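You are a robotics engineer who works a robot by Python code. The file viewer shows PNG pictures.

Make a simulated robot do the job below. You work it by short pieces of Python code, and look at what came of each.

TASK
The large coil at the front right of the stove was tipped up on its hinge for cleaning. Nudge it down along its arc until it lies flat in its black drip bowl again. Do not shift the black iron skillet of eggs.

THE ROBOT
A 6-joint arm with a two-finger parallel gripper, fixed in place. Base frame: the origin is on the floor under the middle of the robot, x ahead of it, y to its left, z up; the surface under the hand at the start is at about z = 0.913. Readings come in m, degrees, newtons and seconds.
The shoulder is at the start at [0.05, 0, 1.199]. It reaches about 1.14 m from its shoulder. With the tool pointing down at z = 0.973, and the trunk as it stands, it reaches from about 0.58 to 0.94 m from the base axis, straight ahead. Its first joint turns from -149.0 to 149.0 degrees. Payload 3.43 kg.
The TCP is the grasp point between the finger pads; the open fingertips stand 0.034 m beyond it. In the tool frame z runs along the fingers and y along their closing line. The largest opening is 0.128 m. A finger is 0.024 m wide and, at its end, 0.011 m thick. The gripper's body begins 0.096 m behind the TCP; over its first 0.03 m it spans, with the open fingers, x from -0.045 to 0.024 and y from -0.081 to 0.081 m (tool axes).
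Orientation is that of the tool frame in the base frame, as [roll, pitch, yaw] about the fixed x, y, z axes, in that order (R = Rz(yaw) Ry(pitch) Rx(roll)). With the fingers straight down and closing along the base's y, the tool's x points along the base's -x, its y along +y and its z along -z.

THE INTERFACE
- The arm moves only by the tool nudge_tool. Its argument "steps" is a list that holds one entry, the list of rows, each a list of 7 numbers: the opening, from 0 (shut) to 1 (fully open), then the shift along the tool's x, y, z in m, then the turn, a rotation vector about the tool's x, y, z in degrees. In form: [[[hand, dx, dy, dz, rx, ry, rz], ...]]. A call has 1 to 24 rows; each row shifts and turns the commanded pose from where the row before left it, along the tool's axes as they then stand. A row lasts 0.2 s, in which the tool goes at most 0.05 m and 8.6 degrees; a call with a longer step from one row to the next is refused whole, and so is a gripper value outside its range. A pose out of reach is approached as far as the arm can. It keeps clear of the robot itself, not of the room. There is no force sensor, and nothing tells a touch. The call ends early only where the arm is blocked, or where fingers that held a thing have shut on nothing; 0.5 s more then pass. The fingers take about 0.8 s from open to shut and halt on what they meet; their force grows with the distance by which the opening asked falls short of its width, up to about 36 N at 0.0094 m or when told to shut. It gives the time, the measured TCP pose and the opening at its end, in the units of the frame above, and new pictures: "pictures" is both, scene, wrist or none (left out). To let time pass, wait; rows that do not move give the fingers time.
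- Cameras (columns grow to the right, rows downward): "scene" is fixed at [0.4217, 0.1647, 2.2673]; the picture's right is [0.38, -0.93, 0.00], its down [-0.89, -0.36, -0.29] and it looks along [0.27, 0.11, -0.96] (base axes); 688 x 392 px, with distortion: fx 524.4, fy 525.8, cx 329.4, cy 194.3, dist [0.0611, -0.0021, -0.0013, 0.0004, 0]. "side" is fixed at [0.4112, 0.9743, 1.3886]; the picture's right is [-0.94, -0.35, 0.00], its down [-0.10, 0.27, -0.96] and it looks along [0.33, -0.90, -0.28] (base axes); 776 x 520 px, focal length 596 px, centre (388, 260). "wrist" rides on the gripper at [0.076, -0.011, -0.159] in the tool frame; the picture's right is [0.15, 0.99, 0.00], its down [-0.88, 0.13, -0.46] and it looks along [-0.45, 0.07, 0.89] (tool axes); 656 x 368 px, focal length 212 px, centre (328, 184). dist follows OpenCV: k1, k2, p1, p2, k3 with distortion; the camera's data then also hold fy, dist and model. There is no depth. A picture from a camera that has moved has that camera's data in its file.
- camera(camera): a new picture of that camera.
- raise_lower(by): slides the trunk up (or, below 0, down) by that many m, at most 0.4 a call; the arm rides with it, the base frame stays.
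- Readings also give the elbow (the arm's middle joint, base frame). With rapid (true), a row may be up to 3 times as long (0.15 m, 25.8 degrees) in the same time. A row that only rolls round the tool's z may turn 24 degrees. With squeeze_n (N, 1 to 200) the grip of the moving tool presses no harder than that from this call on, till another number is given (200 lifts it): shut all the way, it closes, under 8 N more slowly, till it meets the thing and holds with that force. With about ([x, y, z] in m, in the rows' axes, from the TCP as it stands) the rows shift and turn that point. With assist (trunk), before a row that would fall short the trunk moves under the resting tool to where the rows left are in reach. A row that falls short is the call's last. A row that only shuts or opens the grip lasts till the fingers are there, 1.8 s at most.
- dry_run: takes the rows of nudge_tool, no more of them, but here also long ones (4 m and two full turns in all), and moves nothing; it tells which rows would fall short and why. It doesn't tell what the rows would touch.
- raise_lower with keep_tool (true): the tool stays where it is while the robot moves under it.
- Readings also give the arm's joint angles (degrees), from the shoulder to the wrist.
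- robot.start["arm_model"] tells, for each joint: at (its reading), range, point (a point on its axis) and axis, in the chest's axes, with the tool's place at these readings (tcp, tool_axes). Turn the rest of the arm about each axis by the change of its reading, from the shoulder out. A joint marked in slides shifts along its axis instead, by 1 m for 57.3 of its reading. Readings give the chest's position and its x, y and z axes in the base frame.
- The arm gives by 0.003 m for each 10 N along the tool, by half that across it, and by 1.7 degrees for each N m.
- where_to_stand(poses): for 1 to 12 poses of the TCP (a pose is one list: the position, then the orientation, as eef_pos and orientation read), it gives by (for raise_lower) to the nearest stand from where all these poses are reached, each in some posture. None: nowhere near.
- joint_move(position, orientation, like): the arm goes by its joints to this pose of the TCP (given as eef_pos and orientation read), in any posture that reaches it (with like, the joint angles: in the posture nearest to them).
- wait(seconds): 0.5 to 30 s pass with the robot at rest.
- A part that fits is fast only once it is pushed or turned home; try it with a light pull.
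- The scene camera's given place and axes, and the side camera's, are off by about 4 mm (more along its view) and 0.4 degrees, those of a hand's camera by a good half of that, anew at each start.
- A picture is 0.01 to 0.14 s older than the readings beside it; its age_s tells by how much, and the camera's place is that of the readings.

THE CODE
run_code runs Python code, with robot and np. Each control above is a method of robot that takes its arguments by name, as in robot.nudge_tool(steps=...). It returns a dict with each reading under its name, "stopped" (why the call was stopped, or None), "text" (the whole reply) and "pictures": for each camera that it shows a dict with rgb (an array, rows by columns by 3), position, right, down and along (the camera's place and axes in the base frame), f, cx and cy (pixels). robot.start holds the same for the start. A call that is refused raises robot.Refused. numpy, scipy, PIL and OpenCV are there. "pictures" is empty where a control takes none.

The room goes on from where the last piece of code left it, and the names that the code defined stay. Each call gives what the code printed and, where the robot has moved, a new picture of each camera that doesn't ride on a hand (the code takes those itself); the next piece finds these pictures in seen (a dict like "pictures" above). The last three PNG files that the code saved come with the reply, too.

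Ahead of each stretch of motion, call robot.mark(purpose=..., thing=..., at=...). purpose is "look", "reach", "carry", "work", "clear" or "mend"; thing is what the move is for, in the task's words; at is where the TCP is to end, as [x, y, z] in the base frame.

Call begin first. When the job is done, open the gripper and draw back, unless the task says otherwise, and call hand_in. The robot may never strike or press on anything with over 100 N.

Request:
begin()

```text
The code runs in /workdir/runs/start0.
clock: 0.0
eef_pos: [0.7627, 0.3063, 1.1145]
orientation: [180.0, 0.0, 180.0]
finger_gap: 0.128
joint angles: [-23.2, 101.7, 0.0, 15.6, 0.1, -101.6, 23.2]
elbow: [0.6745, 0.2661, 1.3419]
trunk travel left (down, up): [-0.674, 0.036]
chest position: [0.0004, 0.0003, 1.1993]
chest axes: [[1.0, 0.0, 0.0001], [0.0, 1.0, 0.0], [-0.0001, 0.0, 1.0]]
at 0 s; pictures: scene, side
```

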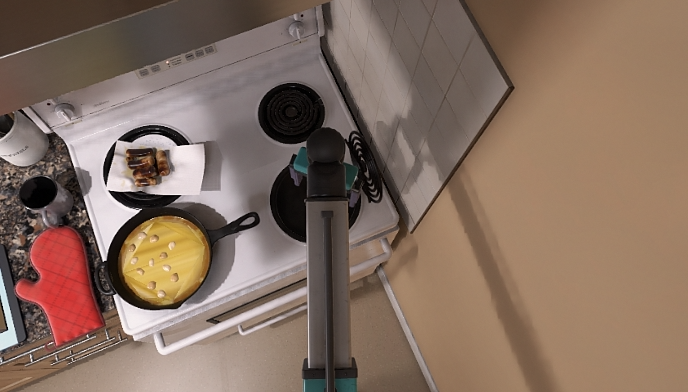

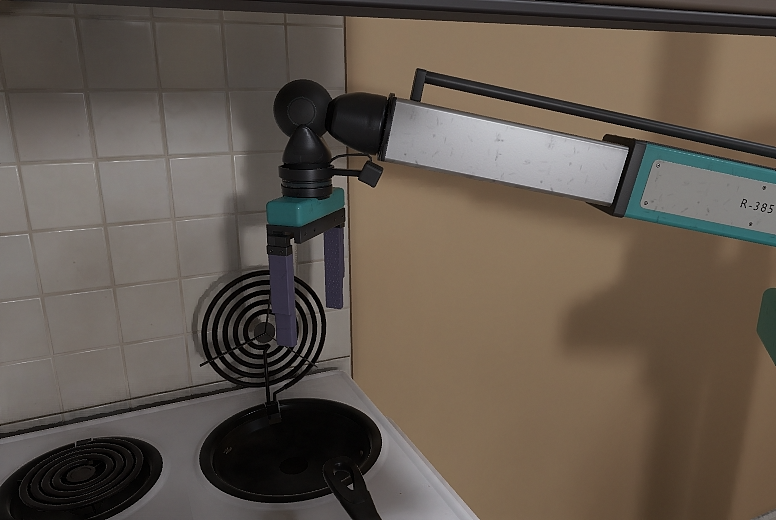

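```python
from PIL import Image
import cv2, json
print({k:v for k,v in robot.start.items() if k not in('pictures',)})
P={}
for c in ['scene','side','wrist']:
    r=robot.camera(camera=c)
    P[c]=r['pictures'][c]
    print(c,{k:v for k,v in P[c].items() if k!='rgb'})
def save(img,name,box=None,s=1,gamma=1):
    im=Image.fromarray((255*(img/255.)**gamma).astype(np.uint8))
    if box: im=im.crop(box)
    im=im.resize((int(im.width*s),int(im.height*s)),Image.LANCZOS); im.save(name)
save(P['scene']['rgb'],'a.png',(230,70,450,280),5,0.7)
save(P['side']['rgb'],'b.png',(170,240,410,520),4,0.6)
save(P['wrist']['rgb'],'c.png',None,2,0.8)
```

```text
{'stopped': None, 'text': 'clock: 0.0\neef_pos: [0.7627, 0.3063, 1.1145]\norientation: [180.0, 0.0, 180.0]\nfinger_gap: 0.128\njoint angles: [-23.2, 101.7, 0.0, 15.6, 0.1, -101.6, 23.2]\nelbow: [0.6745, 0.2661, 1.3419]\ntrunk travel left (down, up): [-0.674, 0.036]\nchest position: [0.0004, 0.0003, 1.1993]\nchest axes: [[1.0, 0.0, 0.0001], [0.0, 1.0, 0.0], [-0.0001, 0.0, 1.0]]', 'clock': 0.0, 'eef_pos': [0.7627, 0.3063, 1.1145], 'orientation': [180.0, 0.0, 180.0], 'finger_gap': 0.128, 'joint angles': [-23.2, 101.7, 0.0, 15.6, 0.1, -101.6, 23.2], 'elbow': [0.6745, 0.2661, 1.3419], 'trunk travel left (down, up)': [-0.674, 0.036], 'chest position': [0.0004, 0.0003, 1.1993], 'chest axes': [[1.0, 0.0, 0.0001], [0.0, 1.0, 0.0], [-0.0001, 0.0, 1.0]], 'arm_model': {'at': [-23.17, 101.71, 0.0, 15.61, 0.1, -101.65, 23.19], 'range': [[-147.0, 147.0], [38.0, 138.0], [0.0, 0.0], [0.0, 22.0], [-164.0, 164.0], [-115.0, 115.0], [-172.0, 172.0]], 'point': [[0.0501, 0.0, -0.1298], [0.0501, 0.0, 0.0002], [0.4102, 0.1541, 0.0813], [0.6735, 0.2667, 0.1407], [0.6735, 0.2667, 0.1407], [0.7635, 0.3053, 0.161], [0.7635, 0.3054, 0.096]], 'axis': [[-0.0001, 0.0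, -1.0], [0.3935, -0.9193, -0.0001], [0.0, 0.0, 0.0], [0.9002, 0.3853, 0.2029], [0.9002, 0.3853, 0.2029], [0.3938, -0.9192, -0.0018], [0.0003, 0.0021, -1.0]], 'slides': [False, False, False, True, False, False, False], 'tcp': [0.7636, 0.3058, -0.085], 'tool_axes': [[-1.0, 0.0, -0.0003], [0.0, 1.0, 0.0021], [0.0003, 0.0021, -1.0]]}}
scene {'position': array([0.4217, 0.1647, 2.2673]), 'right': array([ 0.377 , -0.9262,  0.    ]), 'down': array([-0.8851, -0.3603, -0.2947]), 'along': array([ 0.273 ,  0.1111, -0.9556]), 'f': 524.4, 'cx': 329.4, 'cy': 194.3, 'fy': 525.8, 'dist': array([ 0.0611, -0.0021, -0.0013,  0.0004,  0.    ]), 'model': 'radial', 'age_s': 0.065}
side {'position': array([0.4112, 0.9743, 1.3886]), 'right': array([-0.9383, -0.3457,  0.    ]), 'down': array([-0.0979,  0.2656, -0.9591]), 'along': array([ 0.3316, -0.8999, -0.2831]), 'f': 595.7, 'cx': 388.0, 'cy': 260.0, 'age_s': 0.073}
wrist {'position': array([0.6874, 0.2948, 1.2728]), 'right': array([-0.1471,  0.9891,  0.001 ]), 'down': array([0.8799, 0.1304, 0.4568]), 'along': array([ 0.4518,  0.0681, -0.8895]), 'f': 212.2, 'cx': 328.0, 'cy': 184.0, 'age_s': 0.064}
at 0 s; pictures: a.png, b.png, c.png
```

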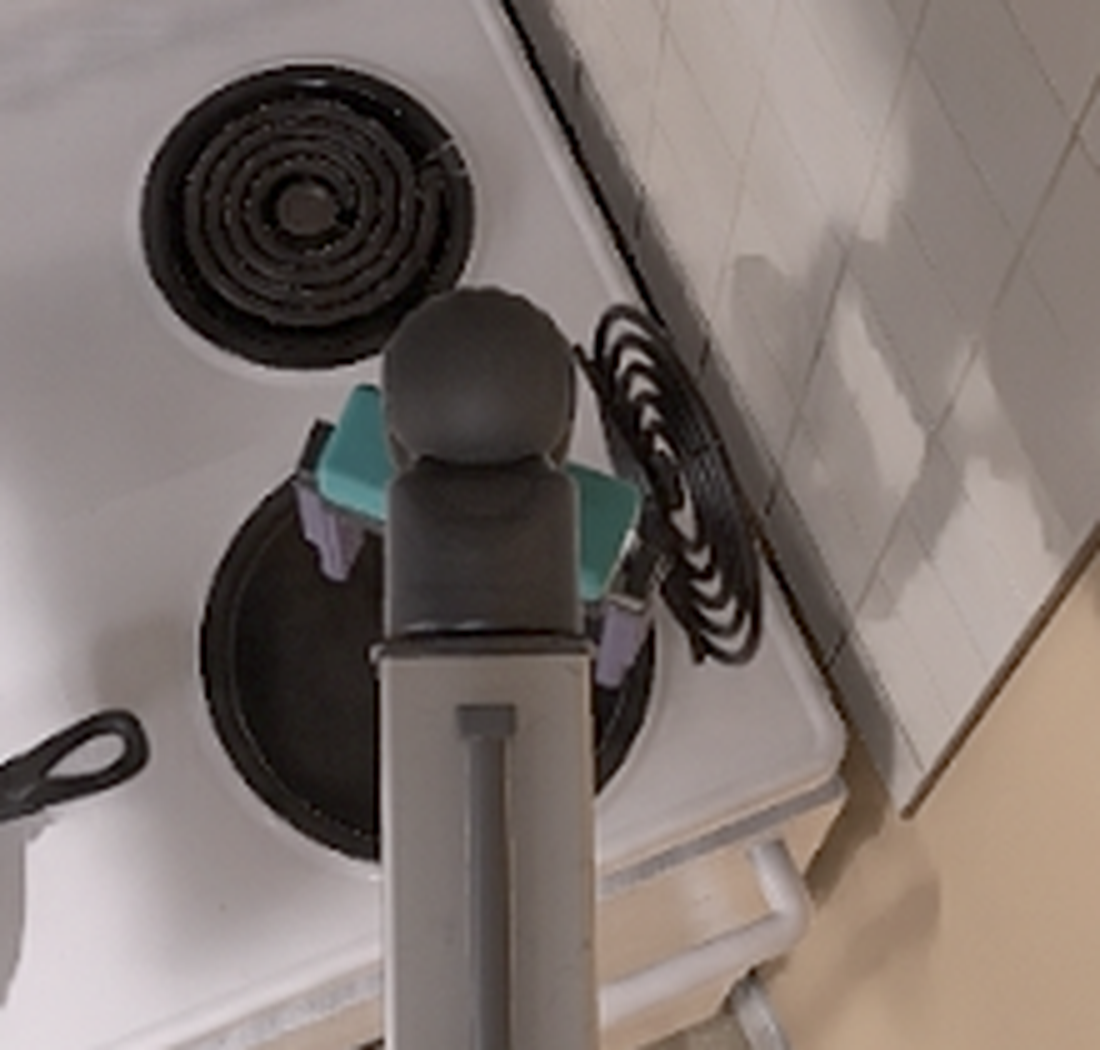

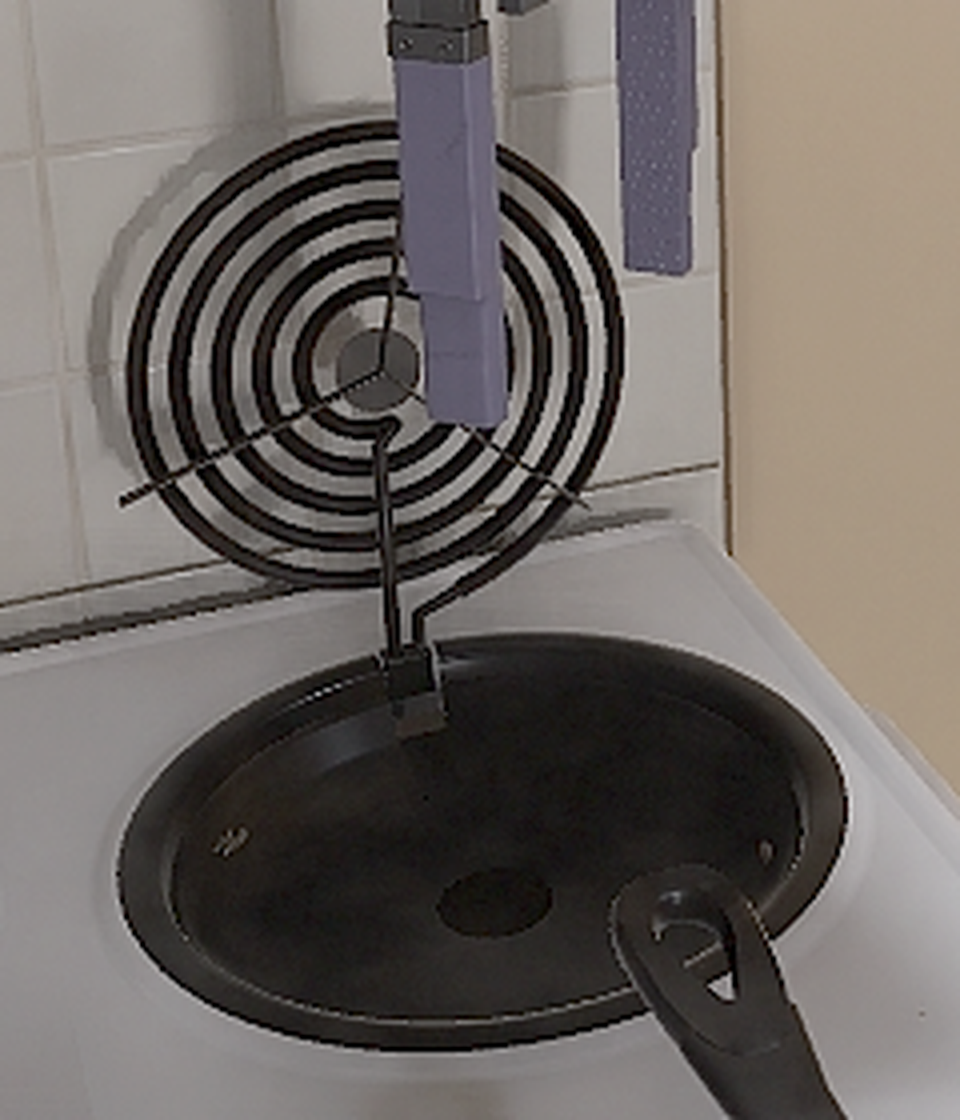

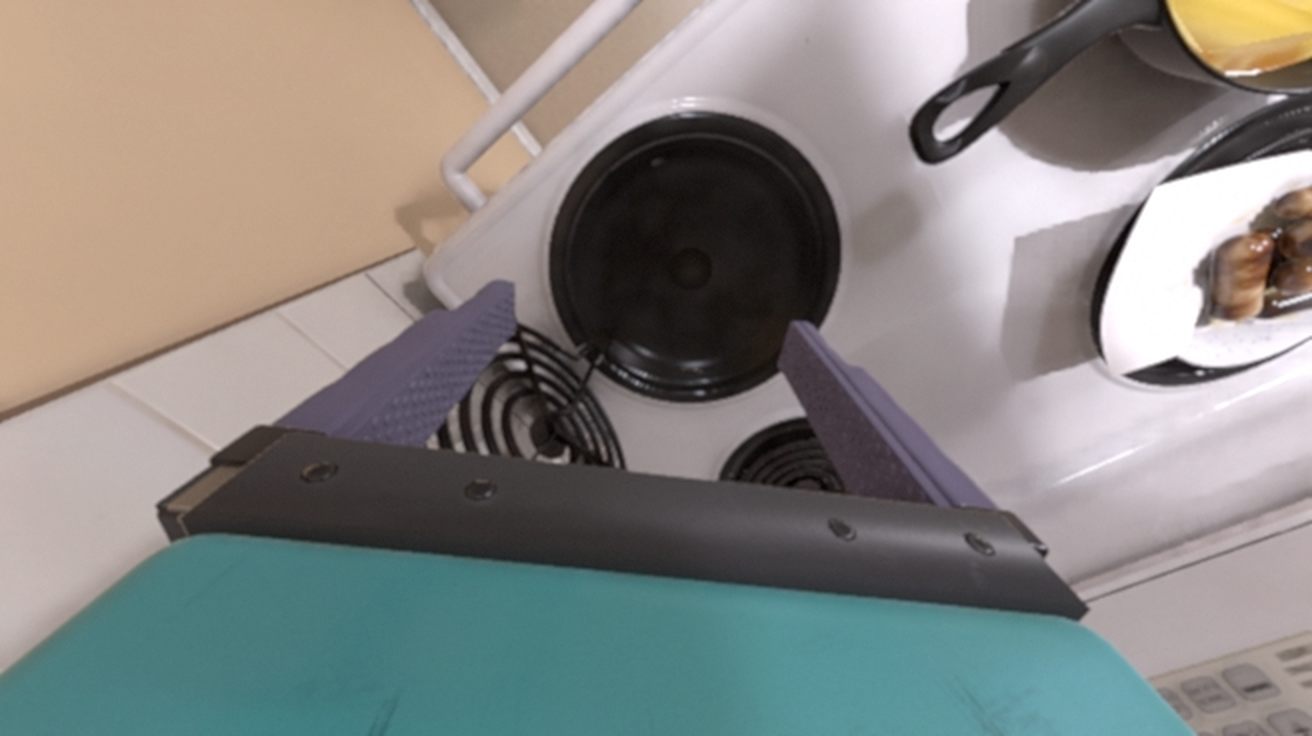

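```python
def KD(c):
    K=np.array([[c['f'],0,c['cx']],[0,c.get('fy',c['f']),c['cy']],[0,0,1.]]); return K,np.array(c.get('dist',np.zeros(5)),float)
def Rm(c): return np.array([c['right'],c['down'],c['along']])
def proj(c,X):
    X=np.atleast_2d(X); Y=(X-c['position'])@Rm(c).T
    K,D=KD(c)
    return cv2.projectPoints(Y.reshape(-1,1,3),np.zeros(3),np.zeros(3),K,D)[0].reshape(-1,2)
def ray(c,uv):
    K,D=KD(c); p=cv2.undistortPoints(np.array(uv,float).reshape(1,1,2),K,D).ravel()
    d=Rm(c).T@np.array([p[0],p[1],1]); return d/np.linalg.norm(d)
def onz(c,uv,z):
    d=ray(c,uv); return c['position']+d*(z-c['position'][2])/d[2]
def tri(*obs):
    A=np.zeros((3,3));b=np.zeros(3)
    for c,uv in obs:
        d=ray(c,uv);M=np.eye(3)-np.outer(d,d);A+=M;b+=M@c['position']
    X=np.linalg.solve(A,b); return X.round(4),[ (proj(c,X)[0]-uv).round(1) for c,uv in obs]
S,D_,W=P['scene'],P['side'],P['wrist']
sc=lambda x,y:np.array([230+x/5,70+y/5]); sd=lambda x,y:np.array([170+x/4,240+y/4]); wr=lambda x,y:np.array([x/2,y/2])
print('coil centre',tri((S,sc(668,480)),(D_,sd(378,370)),(W,wr(547,435))))
print('hinge',tri((D_,sd(410,672)),(W,wr(590,352))))
print('bowl hole',tri((D_,sd(495,902)),(W,wr(690,268))))
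print('handle tip',tri((S,sc(148,735)),(D_,sd(665,868)),(W,wr(918,152))))
print('stove corner',tri((S,sc(840,760)),(D_,sd(690,522)),(W,wr(425,268))))
for z in (0.913,0.92):
  for nm,c,f,pts in [('scene',S,sc,[(200,660),(230,550),(290,480),(240,780),(300,835),(375,860),(600,815),(640,750),(657,680)]),('side',D_,sd,[(118,880),(200,752),(300,690),(520,633),(700,665),(847,800),(800,915),(620,1020),(400,1050),(200,1000)]),('wrist',W,wr,[(550,260),(600,147),(690,112),(790,148),(841,250),(770,377),(690,400),(620,382)])]:
    Q=np.array([onz(c,f(*p),z)[:2] for p in pts])
    A=np.c_[2*Q,np.ones(len(Q))];s=np.linalg.lstsq(A,(Q**2).sum(1),rcond=None)[0]
    print(z,nm,s[:2].round(4),np.sqrt(s[2]+s[:2]@s[:2]).round(4))
print('stove right edge',[onz(S,sc(*p),.913).round(3) for p in [(495,0),(640,280),(835,700)]])
print('side',[onz(D_,p,.913).round(3) for p in [(0,437),sd(0,652),sd(680,520)]])
print('front',[onz(S,p,.913).round(3) for p in [(135,335),(300,262),(395,226)]])
save(P['scene']['rgb'],'a.png',None,2,0.7)
save(P['side']['rgb'],'b.png',None,2,0.6)
save(P['wrist']['rgb'],'c.png',(200,120,360,250),7,0.6)
```

```text
coil centre (array([0.8767, 0.2517, 1.0272]), [array([2. , 0.9]), array([ 0.7, -0.8]), array([4.7, 0.9])])
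hinge (array([0.8683, 0.2577, 0.9014]), [array([0., 0.]), array([0., 0.])])
bowl hole (array([0.7828, 0.3423, 0.8738]), [array([1.6, 0.4]), array([0.2, 1.3])])
handle tip (array([0.6655, 0.4522, 0.9874]), [array([0.5, 0.3]), array([-0.1,  0.4]), array([1.2, 0.4])])
stove corner (array([0.8059, 0.1213, 0.9145]), [array([1.2, 0.3]), array([ 2. , -1.2]), array([4. , 1.7])])
0.913 scene [0.7822 0.3487] 0.1242
0.913 side [0.7812 0.3479] 0.121
0.913 wrist [0.7795 0.3417] 0.123
0.92 scene [0.7803 0.3477] 0.1235
0.92 side [0.7758 0.3571] 0.1192
0.92 wrist [0.7777 0.3408] 0.1206
stove right edge [array([1.157, 0.465, 0.913]), array([1.024, 0.323, 0.913]), array([0.836, 0.138, 0.913])]
side [array([1.176, 0.475, 0.913]), array([1.015, 0.317, 0.913]), array([0.813, 0.124, 0.913])]
front [array([0.291, 0.63 , 0.913]), array([0.61 , 0.324, 0.913]), array([0.793, 0.128, 0.913])]
at 0 s; pictures: a.png, b.png, c.png
```

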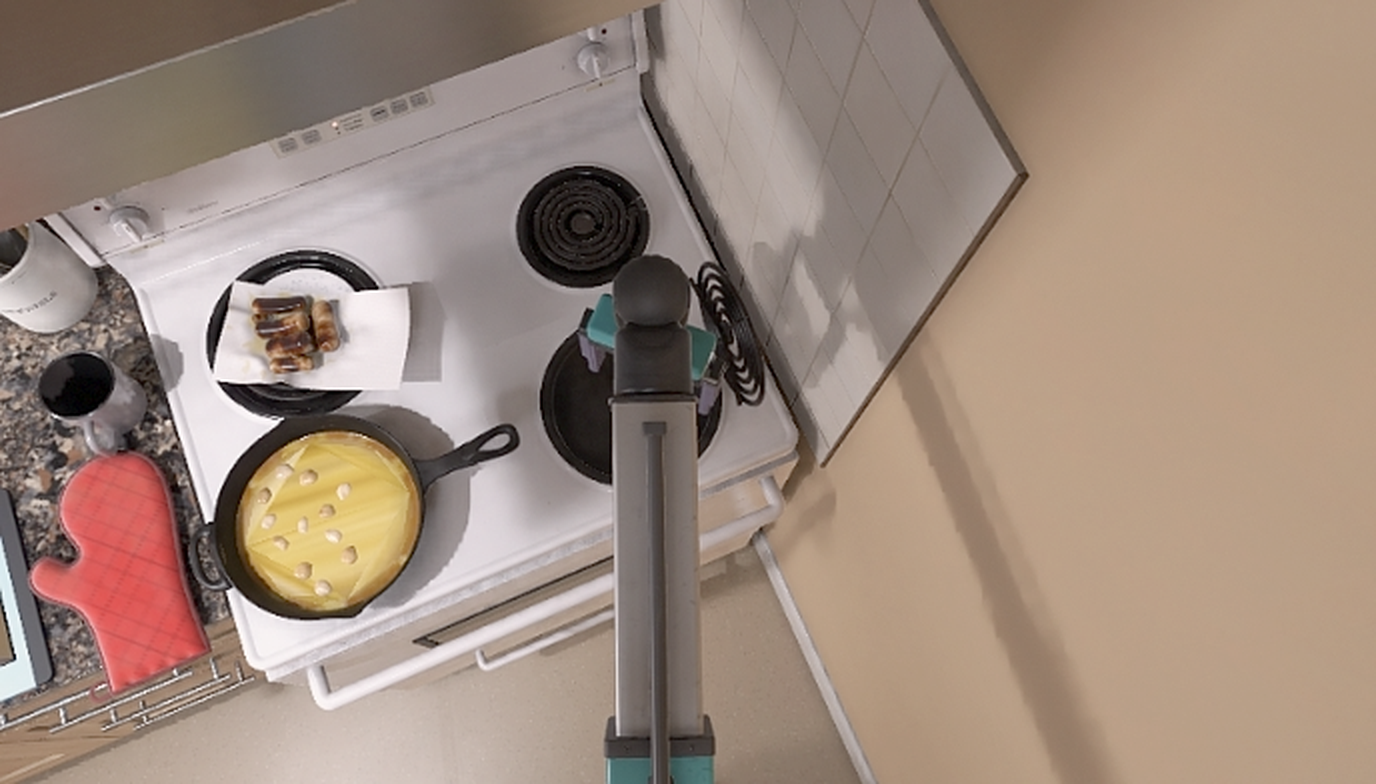

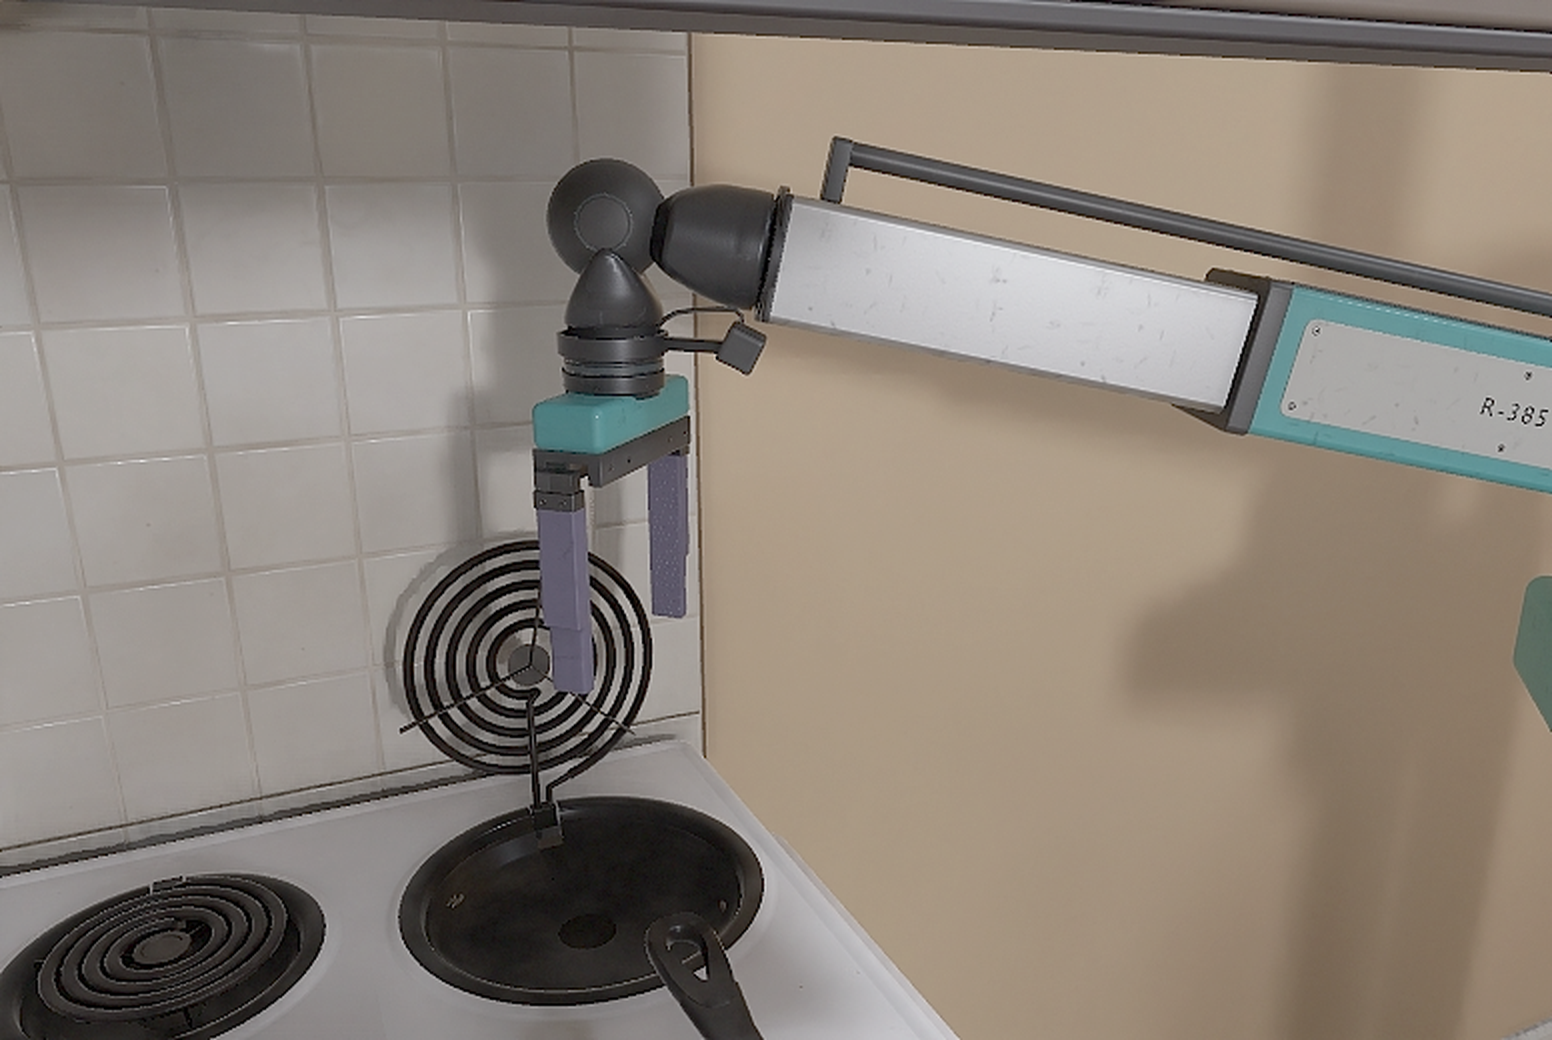

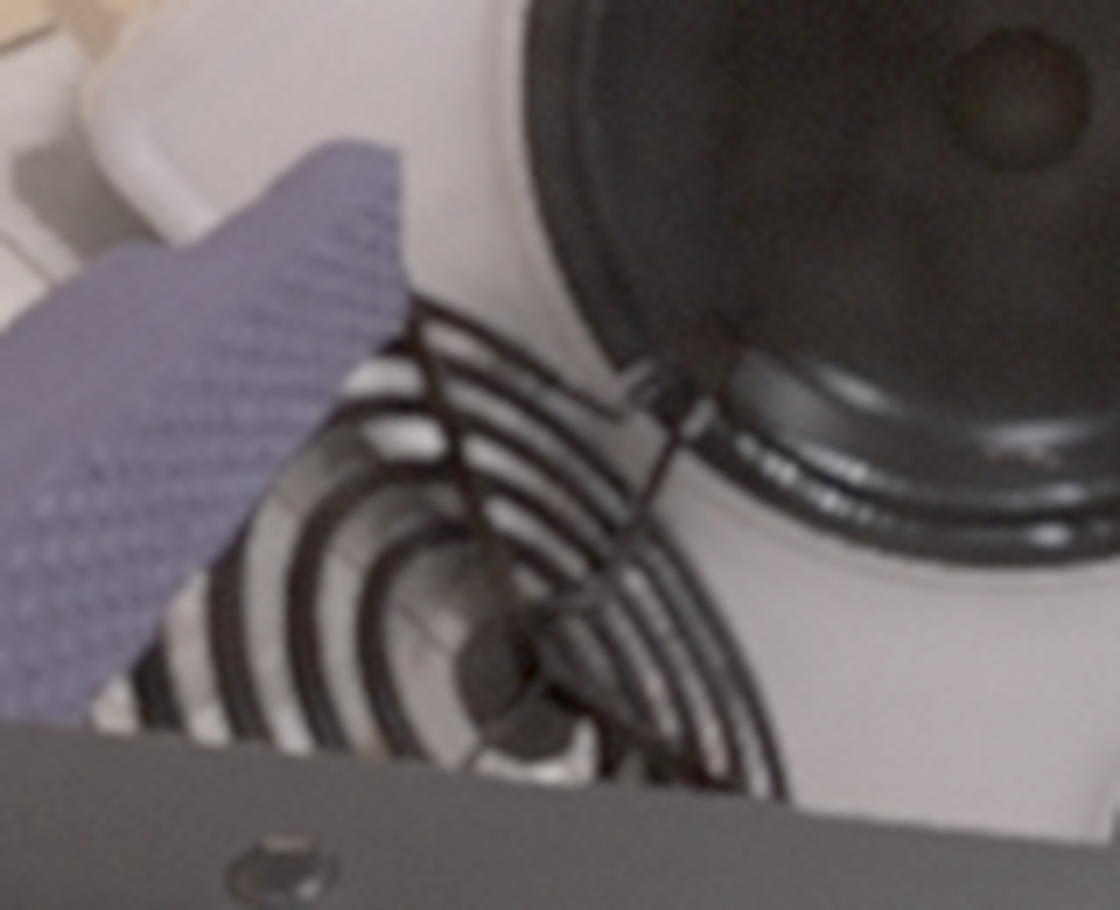

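```python
from scipy.optimize import least_squares
from scipy.spatial.transform import Rotation as Rot
C0=np.array([0.781,0.346,0]); U=np.array([1,1,0])/2**.5; V=np.array([-1,1,0])/2**.5; Z=np.array([0,0,1.])
def st(X): X=np.array(X)-C0; return np.array([X@U,X@V,X@Z]).round(4)
def bs(u,v,z): return C0+u*U+v*V+z*Z
# wall edge: front edge of tiles
def onv(c,uv,v):
    d=ray(c,uv); return c['position']+d*(v-(c['position']-C0)@V)/(d@V)
for v in (-0.18,-0.19,-0.2):
    print(v,'scene',[st(onv(S,p,v)) for p in [(411.5,232),(512.5,88),(462,0)]],'side',[st(onv(D_,p,v)) for p in [(345,20),(352,370)]])
print('corner',st([0.8059,0.1213,0.9145]),'handle',st([0.6655,0.4522,0.9874]),'coilc',st([0.8767,0.2517,1.0272]),'tcp',st(robot.start['eef_pos']))
save(P['scene']['rgb'],'a.png',(335,120,400,212),12,0.7)
save(P['side']['rgb'],'b.png',(190,260,340,430),7,0.6)
save(P['side']['rgb'],'c.png',(0,420,180,520),7,0.5)
```

```text
-0.18 scene [array([-0.1873, -0.18  ,  0.9791]), array([-0.1932, -0.18  ,  1.7263]), array([-0.0662, -0.18  ,  1.7265])] side [array([-0.1559, -0.18  ,  1.4797]), array([-0.1565, -0.18  ,  0.9083])]
-0.19 scene [array([-0.1809, -0.19  ,  0.937 ]), array([-0.187 , -0.19  ,  1.7087]), array([-0.0559, -0.19  ,  1.7088])] side [array([-0.1597, -0.19  ,  1.4807]), array([-0.1603, -0.19  ,  0.9029])]
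-0.2 scene [array([-0.1745, -0.2   ,  0.8949]), array([-0.1808, -0.2   ,  1.691 ]), array([-0.0455, -0.2   ,  1.6911])] side [array([-0.1635, -0.2   ,  1.4817]), array([-0.1642, -0.2   ,  0.8974])]
corner [-0.1413 -0.1765  0.9145] handle [-0.0066  0.1568  0.9874] coilc [ 1.0000e-03 -1.3440e-01  1.0272e+00] tcp [-0.041  -0.0151  1.1145]
at 0 s; pictures: a.png, b.png, c.png
```

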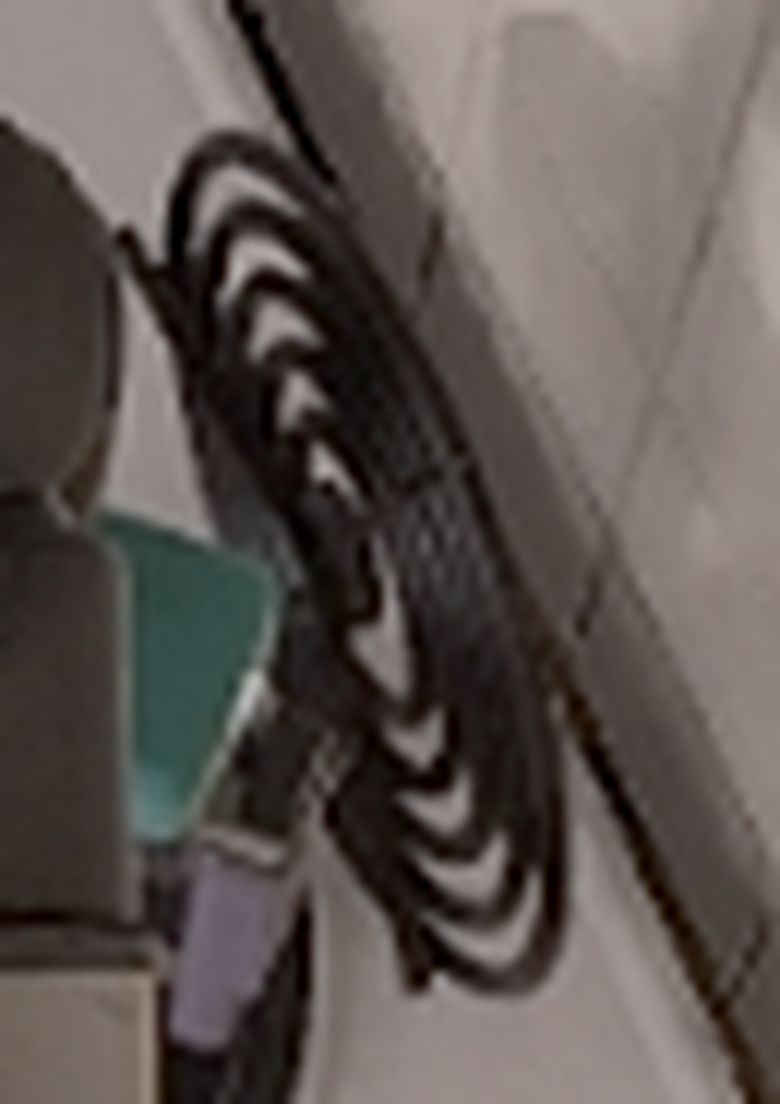

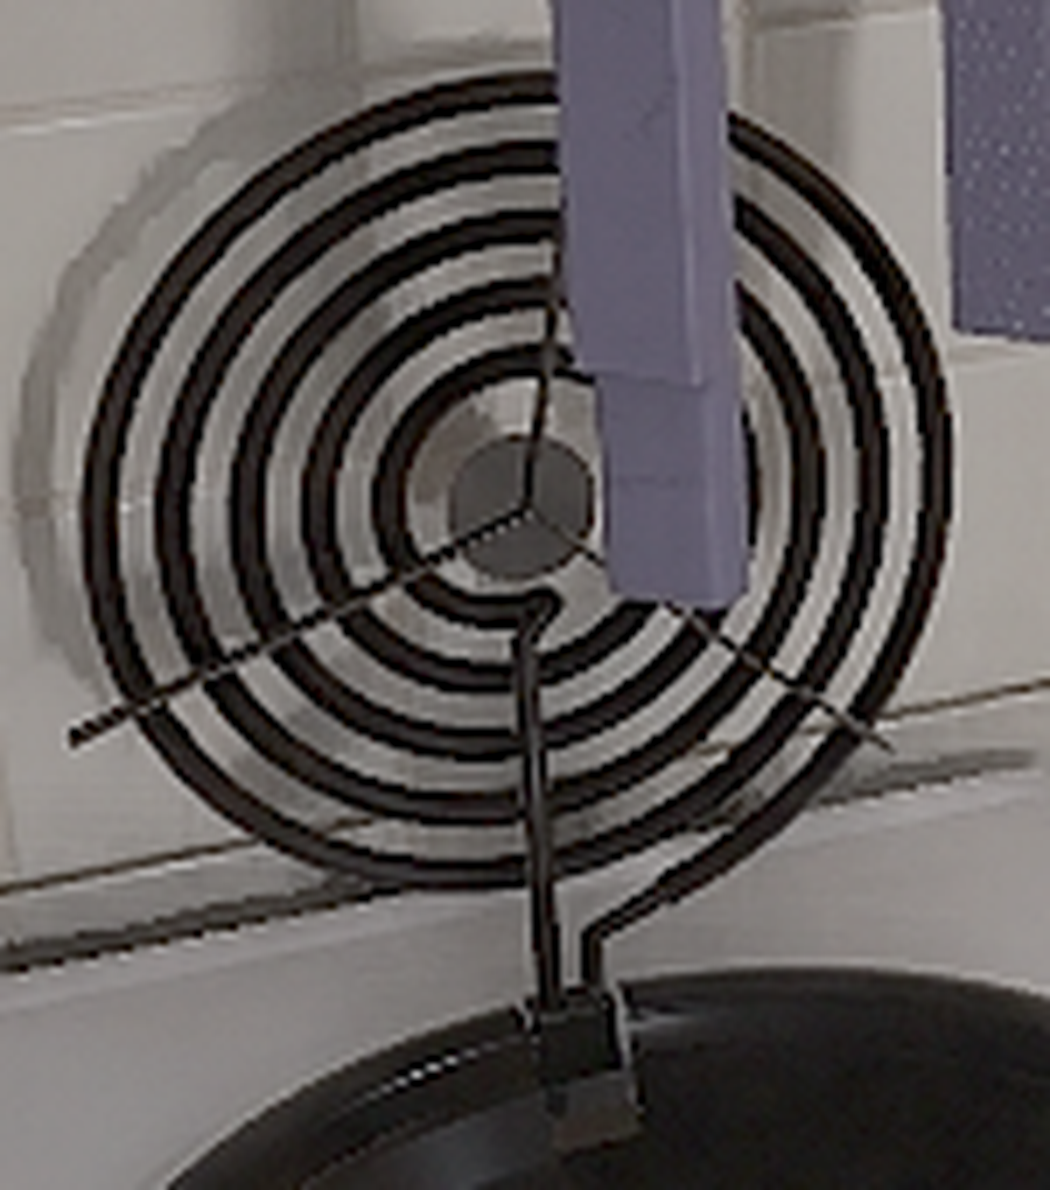

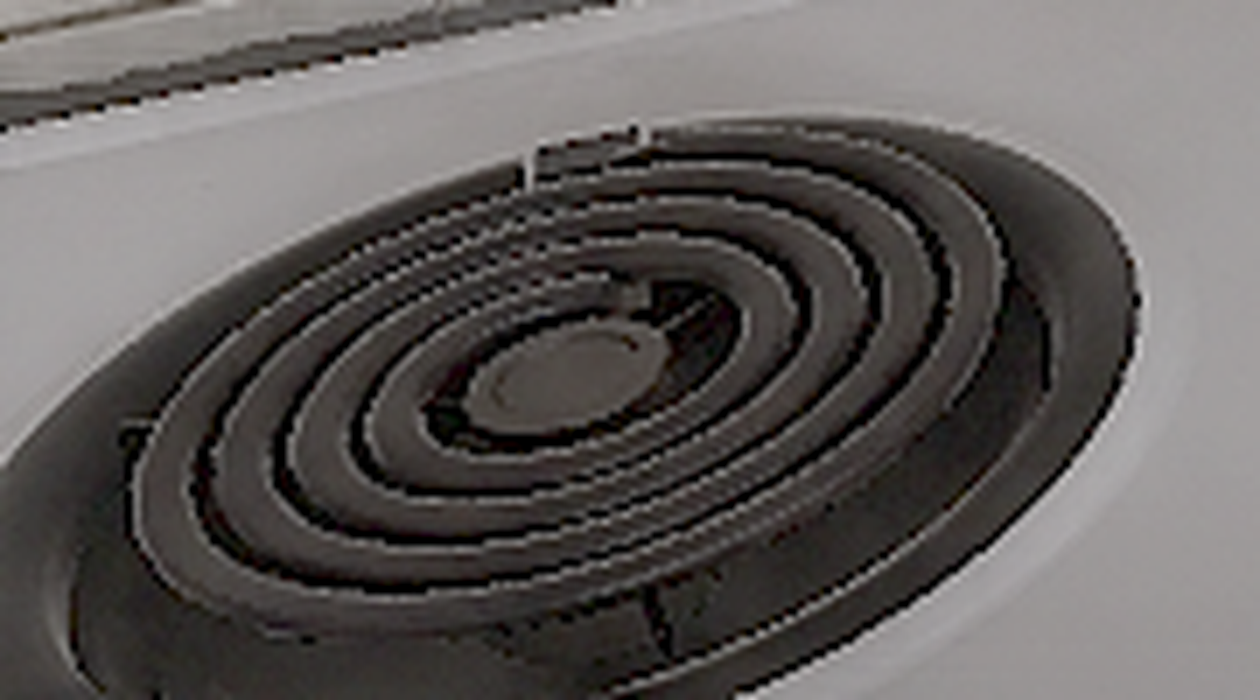

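```python
# pixel centre convention: crop px -> continuous coords (edge origin)
s12=lambda x,y:np.array([335+x/12,120+y/12]); d7=lambda x,y:np.array([190+x/7,260+y/7]); w7=lambda x,y:np.array([200+x/7,120+y/7])
def adj(c,p):
    c=dict(c); R=Rot.from_rotvec(p[3:]).as_matrix()
    c['position']=c['position']+p[:3]
    for k in('right','down','along'): c[k]=R@c[k]
    return c
tcp0=np.array(robot.start['eef_pos'])
for c,n in((S,'S'),(D_,'D'),(W,'W')):
    for sy in(1,-1):
        print(n,sy,[proj(c,tcp0+np.array([dx,sy*dy,-0.034]))[0].round(1).tolist() for dx in(-.012,.012) for dy in(.064,.075)])
print('obs D', sd(427,418),sd(492,428),sd(508,420),'|',sd(627,268),sd(690,274))
print('obs W', wr(514,282),wr(516,326),wr(793,321),wr(779,363),wr(812,323))
print('obs S', sc(340,580),sc(605,685))
```

```text
S 1 [[301.5, 187.7], [297.2, 186.1], [305.4, 178.9], [301.2, 177.2]]
S -1 [[351.6, 207.4], [356.0, 209.1], [355.3, 198.3], [359.7, 200.0]]
D 1 [[300.0, 341.6], [295.8, 345.1], [283.1, 338.9], [278.7, 342.3]]
D -1 [[342.6, 307.1], [345.7, 304.5], [327.5, 305.0], [330.8, 302.5]]
W 1 [[395.5, 160.9], [406.5, 162.5], [388.7, 182.8], [399.1, 184.2]]
W -1 [[261.5, 141.8], [249.4, 140.1], [261.4, 165.7], [249.9, 164.1]]
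obs D [276.75 344.5 ] [293. 347.] [297. 345.] | [326.75 307.  ] [342.5 308.5]
obs W [257. 141.] [258. 163.] [396.5 160.5] [389.5 181.5] [406.  161.5]
obs S [298. 186.] [351. 207.]
at 0 s; pictures: none, as the robot has not moved
```

```python
rimobs={'S':[sc(*p) for p in [(200,660),(230,550),(290,480),(240,780),(300,835),(375,860),(600,815),(640,750),(657,680)]],
'D':[sd(*p) for p in [(118,880),(200,752),(300,690),(520,633),(700,665),(847,800),(800,915),(620,1020),(400,1050),(200,1000)]],
'W':[wr(*p) for p in [(550,260),(600,147),(690,112),(790,148),(841,250),(770,377),(690,400),(620,382)]]}
# outer ring centreline
coilobs={'S':[s12(*p) for p in [(177,240),(190,175),(230,145),(285,175),(555,800),(555,900),(540,960),(505,982),(460,968),(462,470),(410,365),(512,600)]],
'D':[d7(*p) for p in [(100,530),(130,370),(215,225),(350,125),(530,87),(770,150),(880,265),(935,450),(905,650),(790,805),(130,690),(250,825),(430,875)]],
'W':[w7(*p) for p in [(430,308),(520,365),(780,790),(735,640),(690,565)]]}
def coilpts(cv_,cz,ang,yaw,u0,r0,pit,th):
    # th: 0 at hinge side, outer end; r decreases going front -> top -> back
    Uu=Rot.from_rotvec([0,0,yaw]).apply(U);Vv=Rot.from_rotvec([0,0,yaw]).apply(V)
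    e=np.cos(ang)*Vv+np.sin(ang)*Z
    r=r0-pit*th/(2*np.pi)
    return bs(u0,cv_,cz)+np.outer(-r*np.cos(th),e)+np.outer(-r*np.sin(th),Uu)
def dcurve(c,X,obs):
    q=proj(c,X); out=[]
    for o in obs:
        i=np.argmin(((q[:-1]-o)**2).sum(1)); t=q[i+1]-q[i]; t/=np.linalg.norm(t)
        d=o-q[i]; out.append(t[0]*d[1]-t[1]*d[0])
    return out
th=np.linspace(0,2*np.pi,1500)
def res(x):
    cs={'S':adj(S,x[0:6]),'D':adj(D_,x[6:12]),'W':adj(W,x[12:18])}
    r=list(x[0:3]/.004)+list(x[3:6]/.006)+list(x[6:9]/.004)+list(x[9:12]/.006)+list(x[12:15]/.002)+list(x[15:18]/.004)
    bu,bv,bz,bR=x[18:22]; cv_,cz,ang,yaw,u0,r0=x[22:28]; wu,wv=x[28:30]
    rim=bs(bu,bv,bz)+bR*(np.outer(np.cos(th),U)+np.outer(np.sin(th),V))
    co=coilpts(cv_,cz,ang,yaw,u0,r0,0.0148,th)
    for k in cs:
        r+=list(np.array(dcurve(cs[k],rim,rimobs[k]))/.7); r+=list(np.array(dcurve(cs[k],co,coilobs[k]))/.7)
    r+=[(bz-.916)/.004,yaw/.03,(u0-bu)/.003]
    cc=bs(u0,cv_,cz)
    r+=list(proj(cs['D'],cc)[0]-d7(521,507))+list(proj(cs['W'],cc)[0]-w7(515,680))
    F=lambda dx,dy:tcp0+np.array([dx,dy,-.034])
    for k,X,o in [('D',F(.012,.075),(276.75,344.5)),('D',F(-.012,.075),(293,347)),('D',F(-.012,.064),(297,345)),('D',F(.012,-.064),(326.75,307)),('D',F(-.012,-.064),(342.5,308.5))]:
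        r+=list((proj(cs[k],X)[0]-o)/1.2)
    for k,X,o in [('W',F(-.012,-.064),(257,141)),('W',F(.012,-.064),(258,163)),('W',F(-.012,.064),(396.5,160.5)),('W',F(.012,.064),(389.5,181.5))]:
        r+=list((proj(cs[k],X)[0]-o)/2.5)
    L=np.array([bs(wu,wv,z) for z in np.linspace(.8,1.8,400)])
    r+=dcurve(cs['S'],L,np.array([(410.5,231),(511,88)]))+dcurve(cs['D'],L,np.array([(345.3,20),(352.3,370)]))+dcurve(cs['W'],L[:170],np.array([wr(0,420),wr(415,250)]))
    for i,obs in enumerate([[('D',sd(495,902)),('W',w7(1018,100))],[('D',d7(72,738)),('S',s12(122,240))],[('D',d7(890,748)),('S',s12(415,990))]]):
        for k,o in obs: r+=list(proj(cs[k],x[30+3*i:33+3*i])[0]-o)
    r+=list((x[30:32]-bs(bu,bv,0)[:2])/.001)
    return np.array(r)
x0=np.r_[np.zeros(18),0,0,.916,.122,-.134,1.027,1.7,0,0,.1,-.16,-.2,.781,.346,.874,bs(.09,-.12,.98),bs(-.09,-.12,.98)]
f=least_squares(res,x0,x_scale=.01,diff_step=None,loss='soft_l1')
x=f.x; sg=np.sqrt(np.diag(np.linalg.inv(f.jac.T@f.jac)))
print(x[:18].round(4)); 
for n,a,b in zip('bu bv bz bR cv cz ang yaw u0 r0 wu wv'.split(),x[18:30],sg[18:30]): print(n,round(a,4),round(b,4))
print(np.degrees(x[24]),[st(x[30+3*i:33+3*i]) for i in range(3)]); print(res(x).round(1))
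S2,D2,W2=adj(S,x[:6]),adj(D_,x[6:12]),adj(W,x[12:18]); XF=x.copy()
def onu(c,uv,u):
    d=ray(c,uv); return c['position']+d*(u-(c['position']-C0)@U)/(d@U)
print('hinge',st(tri((D2,d7(575,1030)),(W2,w7(668,398)))[0]),tri((D2,d7(575,1030)),(W2,w7(668,398)))[1])
print('handle',st(tri((S2,sc(148,735)),(D2,sd(665,868)),(W2,wr(918,152)))[0]))
print('small coil',tri((S2,sc(305,208)),(D2,(567/7,420+375/7))))
```

```text
[ 0.0006  0.0005  0.0004 -0.0054 -0.0002 -0.0018 -0.0027 -0.0022 -0.0028
 -0.0055 -0.0031  0.0009  0.0015  0.0015 -0.0008 -0.0004 -0.0018 -0.0004]
bu -0.002 0.001
bv -0.003 0.0018
bz 0.9141 0.0017
bR 0.1225 0.0007
cv -0.1382 0.0019
cz 1.0288 0.0015
ang 1.6464 0.0114
yaw 0.003 0.0089
u0 -0.0008 0.0011
r0 0.0998 0.0006
wu -0.1726 0.0015
wv -0.2156 0.0034
94.32997791670037 [array([-0.0019, -0.003 ,  0.8796]), array([ 0.0966, -0.1283,  0.9972]), array([-0.0778, -0.1231,  0.9615])]
[ 0.1  0.1  0.1 -0.9 -0.  -0.3 -0.7 -0.5 -0.7 -0.9 -0.5  0.2  0.7  0.8
 -0.4 -0.1 -0.5 -0.1  0.5 -0.2  0.3  0.6  0.  -1.9  3.3  1.6  0.4  0.2
 -0.1 -0.2 -0.   0.  -0.6 -0.7 -0.7  0.2  0.1 -0.4  0.4  1.  -2.8 -1.9
  1.6 -1.3  0.4 -0.6 -1.1 -0.8  0.5 -1.1 -0.7  1.3  1.7  0.1  0.1 -0.4
 -0.6  1.3  0.6  0.6  0.9 -0.7 -0.7  1.8  0.2 -2.1  1.3  0.4 -0.6 -1.
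 -0.5 -1.9 -0.9  0.7  0.4 -0.5  0.1  0.4 -0.5 -0.4  0.5  1.4 -0.3 -0.
  0.5  0.2  0.7 -1.  -0.8  0.2 -1.4  0.7  1.1 -0.4  0.7  0.4 -0.7 -0.5
 -0.6 -0.1 -1.1  0.4  0.1  0.3  0.1 -0.6  0.2 -0.  -0.2  0.1  0.3  0.1
 -0.1 -0.7 -0.3 -0.1 -0.   0.5  0.   0.2]
hinge [-7.000e-04 -1.202e-01  9.106e-01] [array([-1. , -0.4]), array([-0.1, -0.9])]
handle [-0.0089  0.1533  0.9892]
small coil (array([0.9904, 0.5042, 0.924 ]), [array([ 0., -0.]), array([0., 0.])])
at 0 s; pictures: none, as the robot has not moved
```

```python
def ortho(c,v,us,zs):
    uu,zz=np.meshgrid(us,zs); X=C0+uu[...,None]*U+v*V+zz[...,None]*Z
    q=proj(c,X.reshape(-1,3)).reshape(*uu.shape,2).astype(np.float32)-.5
    im=cv2.remap(c['rgb'],q[...,0],q[...,1],cv2.INTER_CUBIC)
    g=im.astype(np.float32).mean(2); g=128+ (g-cv2.GaussianBlur(g,(0,0),12))*5
    return np.clip(g,0,255).astype(np.uint8)
us=np.arange(.25,-.22,-.001); zs=np.arange(1.45,.87,-.001)
for v,n in((-.195,'a'),(-.205,'b'),(-.215,'c')):
    a,b,w=ortho(S2,v,us,zs),ortho(D2,v,us,zs),ortho(W2,v,us,zs)
    Image.fromarray(np.hstack([np.dstack([a,a,a]),np.dstack([a,b,b]),np.dstack([w,b,b])])).save(n+'.png')
```

```text
at 0 s; pictures: a.png, b.png, c.png
```

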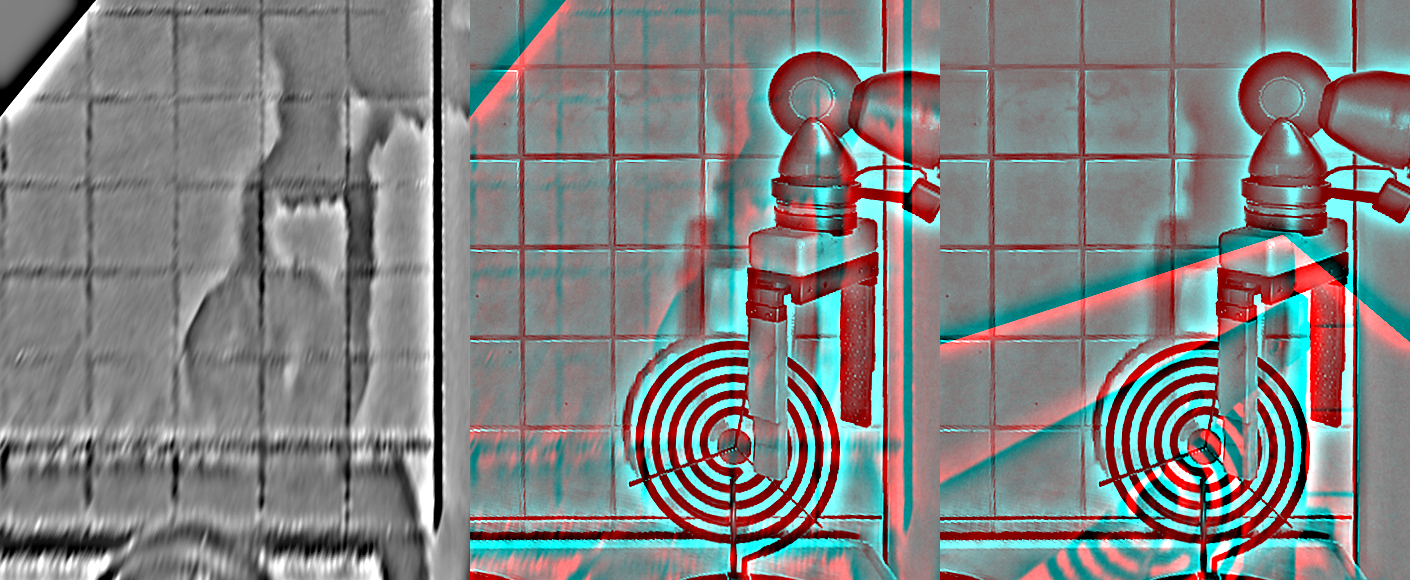

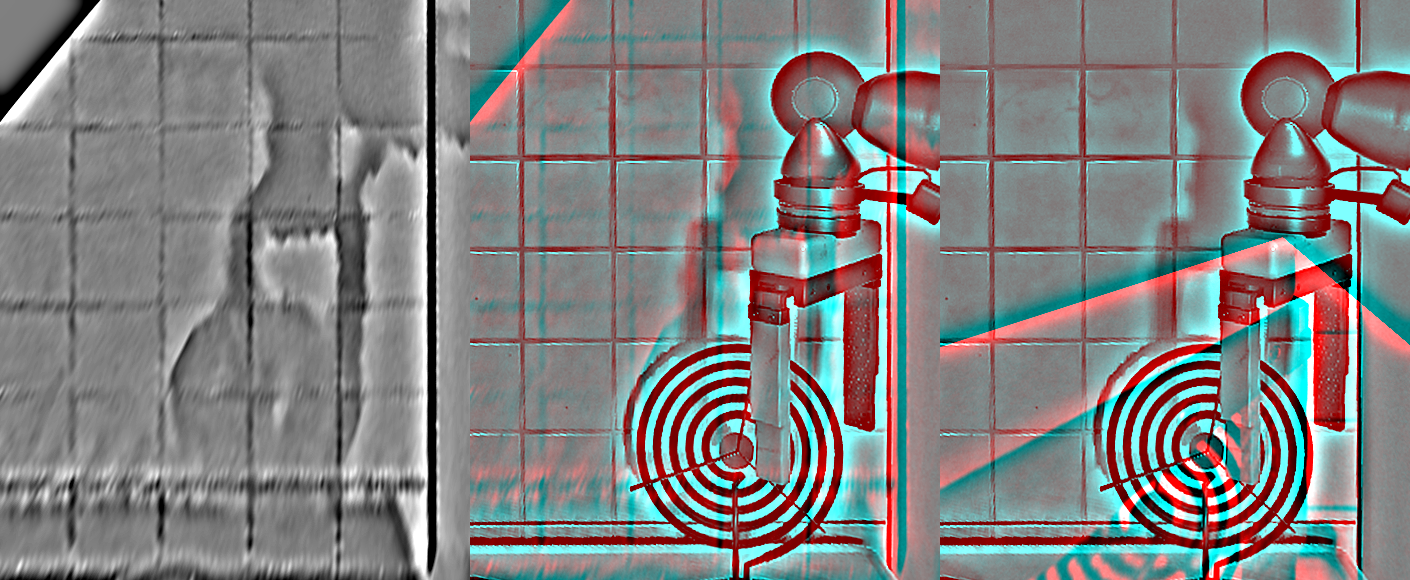

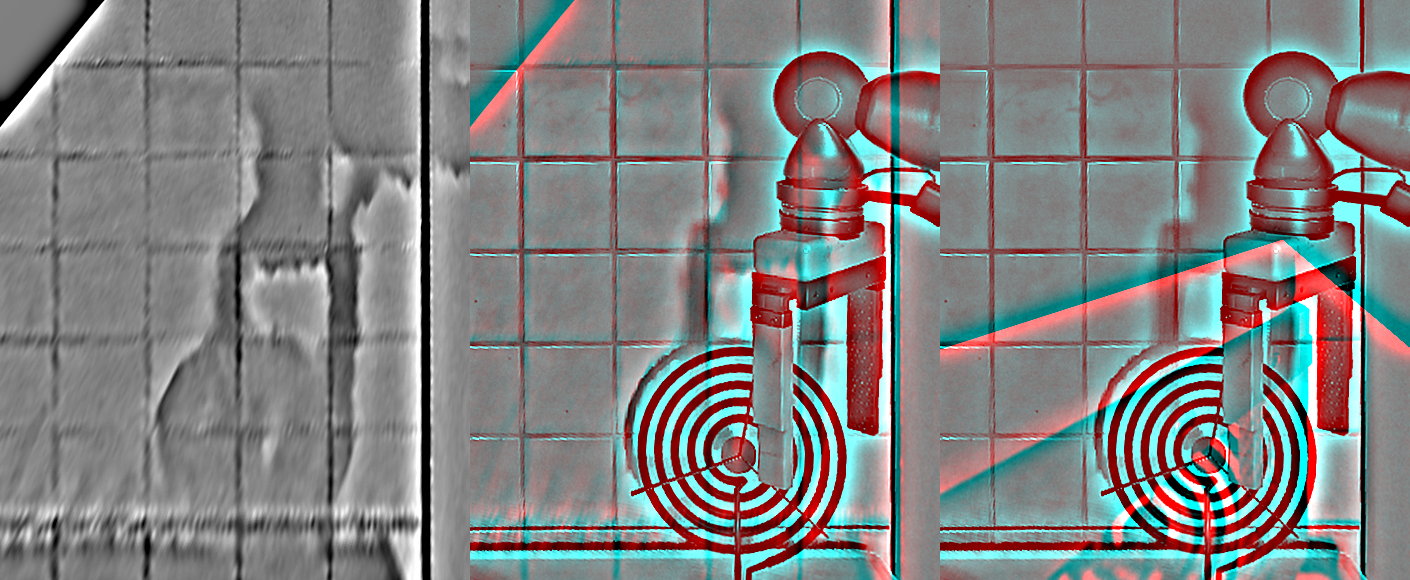

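```python
from scipy.interpolate import CubicSpline
from scipy.spatial.transform import Slerp
def Rt(t):
    t=np.radians(t); xt=np.cos(t)*V-np.sin(t)*Z; zt=-np.sin(t)*V-np.cos(t)*Z
    return np.c_[xt,np.cross(zt,xt),zt]
R0=Rot.from_euler('xyz',robot.start['orientation'],degrees=True).as_matrix()
cmd=(tcp0.copy(),R0.copy())
def rows(poses,start,hand=0):
    p,R=start; out=[]
    for i,(q,Q) in enumerate(poses):
        h=hand[i] if hasattr(hand,'__len__') else hand
        out.append([float(h)]+(R.T@(q-p)).tolist()+Rot.from_matrix(R.T@Q).as_rotvec(degrees=True).tolist()); p,R=q,Q
    return out
HV,HZ,U0=-0.119,0.912,-0.001
tips=np.array([tcp0-0.034*Z,bs(-.028,-.055,1.135),bs(-.012,-.11,1.160),bs(-.003,-.152,1.158),bs(U0,-.171,1.143)])
s=np.r_[0,np.cumsum(np.linalg.norm(np.diff(tips,axis=0),axis=1))]; s/=s[-1]
cs=CubicSpline(s,tips,bc_type='natural'); sl=Slerp([0,1],Rot.from_matrix([R0,Rt(12)]))
app=[]
for k in [.06,.17,.30,.44,.58,.71,.82,.91,.97,1]:
    Q=sl(min(1,k/.82)).as_matrix(); app.append((cs(k)-.034*Q[:,2],Q))
def arc(a,t,r=.186,off=.013):
    a=np.radians(a); e=np.cos(a)*V+np.sin(a)*Z; n=-np.sin(a)*V+np.cos(a)*Z
    E=bs(U0,HV,HZ)+r*e+off*n; Q=Rt(t)
    return E-.034*Q[:,2]-.012*Q[:,0],Q
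for p,Q in app: print(st(p+.034*Q[:,2]))
test=app+[arc(a,12*min(1,a/70)) for a in (101,90,75,60,45,30,15,0)]
for p,Q in test[len(app):]: print(st(p+.034*Q[:,2]))
print(np.round(rows(app,cmd),3))
print(robot.dry_run(steps=[rows(test,cmd)])['text'])
```

```text
[-0.039  -0.0212  1.091 ]
[-0.0351 -0.0329  1.1095]
[-0.03   -0.0486  1.129 ]
[-0.0235 -0.0694  1.1452]
[-0.0162 -0.0942  1.156 ]
[-0.0095 -0.1198  1.1616]
[-0.0048 -0.1416  1.1614]
[-0.0023 -0.1573  1.1548]
[-0.0014 -0.1666  1.1472]
[-1.000e-03 -1.710e-01  1.143e+00]
[-1.0000e-03 -1.7900e-01  1.0946e+00]
[-1.0000e-03 -1.4370e-01  1.1005e+00]
[-1.0000e-03 -9.5200e-02  1.0975e+00]
[-1.0000e-03 -4.9100e-02  1.0817e+00]
[-1.0000e-03 -8.6000e-03  1.0543e+00]
[-1.0000e-03  2.3600e-02  1.0173e+00]
[-0.001   0.0453  0.9732]
[-0.001  0.055  0.925]
[[ 0.000e+00 -5.000e-03 -3.000e-03 -1.000e-02  3.450e-01 -8.320e-01
   3.280e+00]
 [ 0.000e+00 -1.100e-02 -5.000e-03 -1.800e-02  6.320e-01 -1.526e+00
   6.014e+00]
 [ 0.000e+00 -1.600e-02 -5.000e-03 -1.900e-02  7.470e-01 -1.803e+00
   7.108e+00]
 [ 0.000e+00 -2.100e-02 -4.000e-03 -1.400e-02  8.040e-01 -1.942e+00
   7.654e+00]
 [ 0.000e+00 -2.600e-02 -2.000e-03 -8.000e-03  8.040e-01 -1.942e+00
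   7.654e+00]
 [ 0.000e+00 -2.600e-02  1.000e-03 -2.000e-03  7.470e-01 -1.803e+00
   7.108e+00]
 [ 0.000e+00 -2.100e-02  3.000e-03  4.000e-03  6.320e-01 -1.526e+00
   6.014e+00]
 [ 0.000e+00 -1.400e-02  2.000e-03  1.000e-02  0.000e+00  0.000e+00
   0.000e+00]
 [ 0.000e+00 -7.000e-03  1.000e-03  9.000e-03  0.000e+00  0.000e+00
   0.000e+00]
 [ 0.000e+00 -3.000e-03  0.000e+00  5.000e-03  0.000e+00  0.000e+00
   0.000e+00]]
every row is in reach
at 0 s; pictures: scene, side
```

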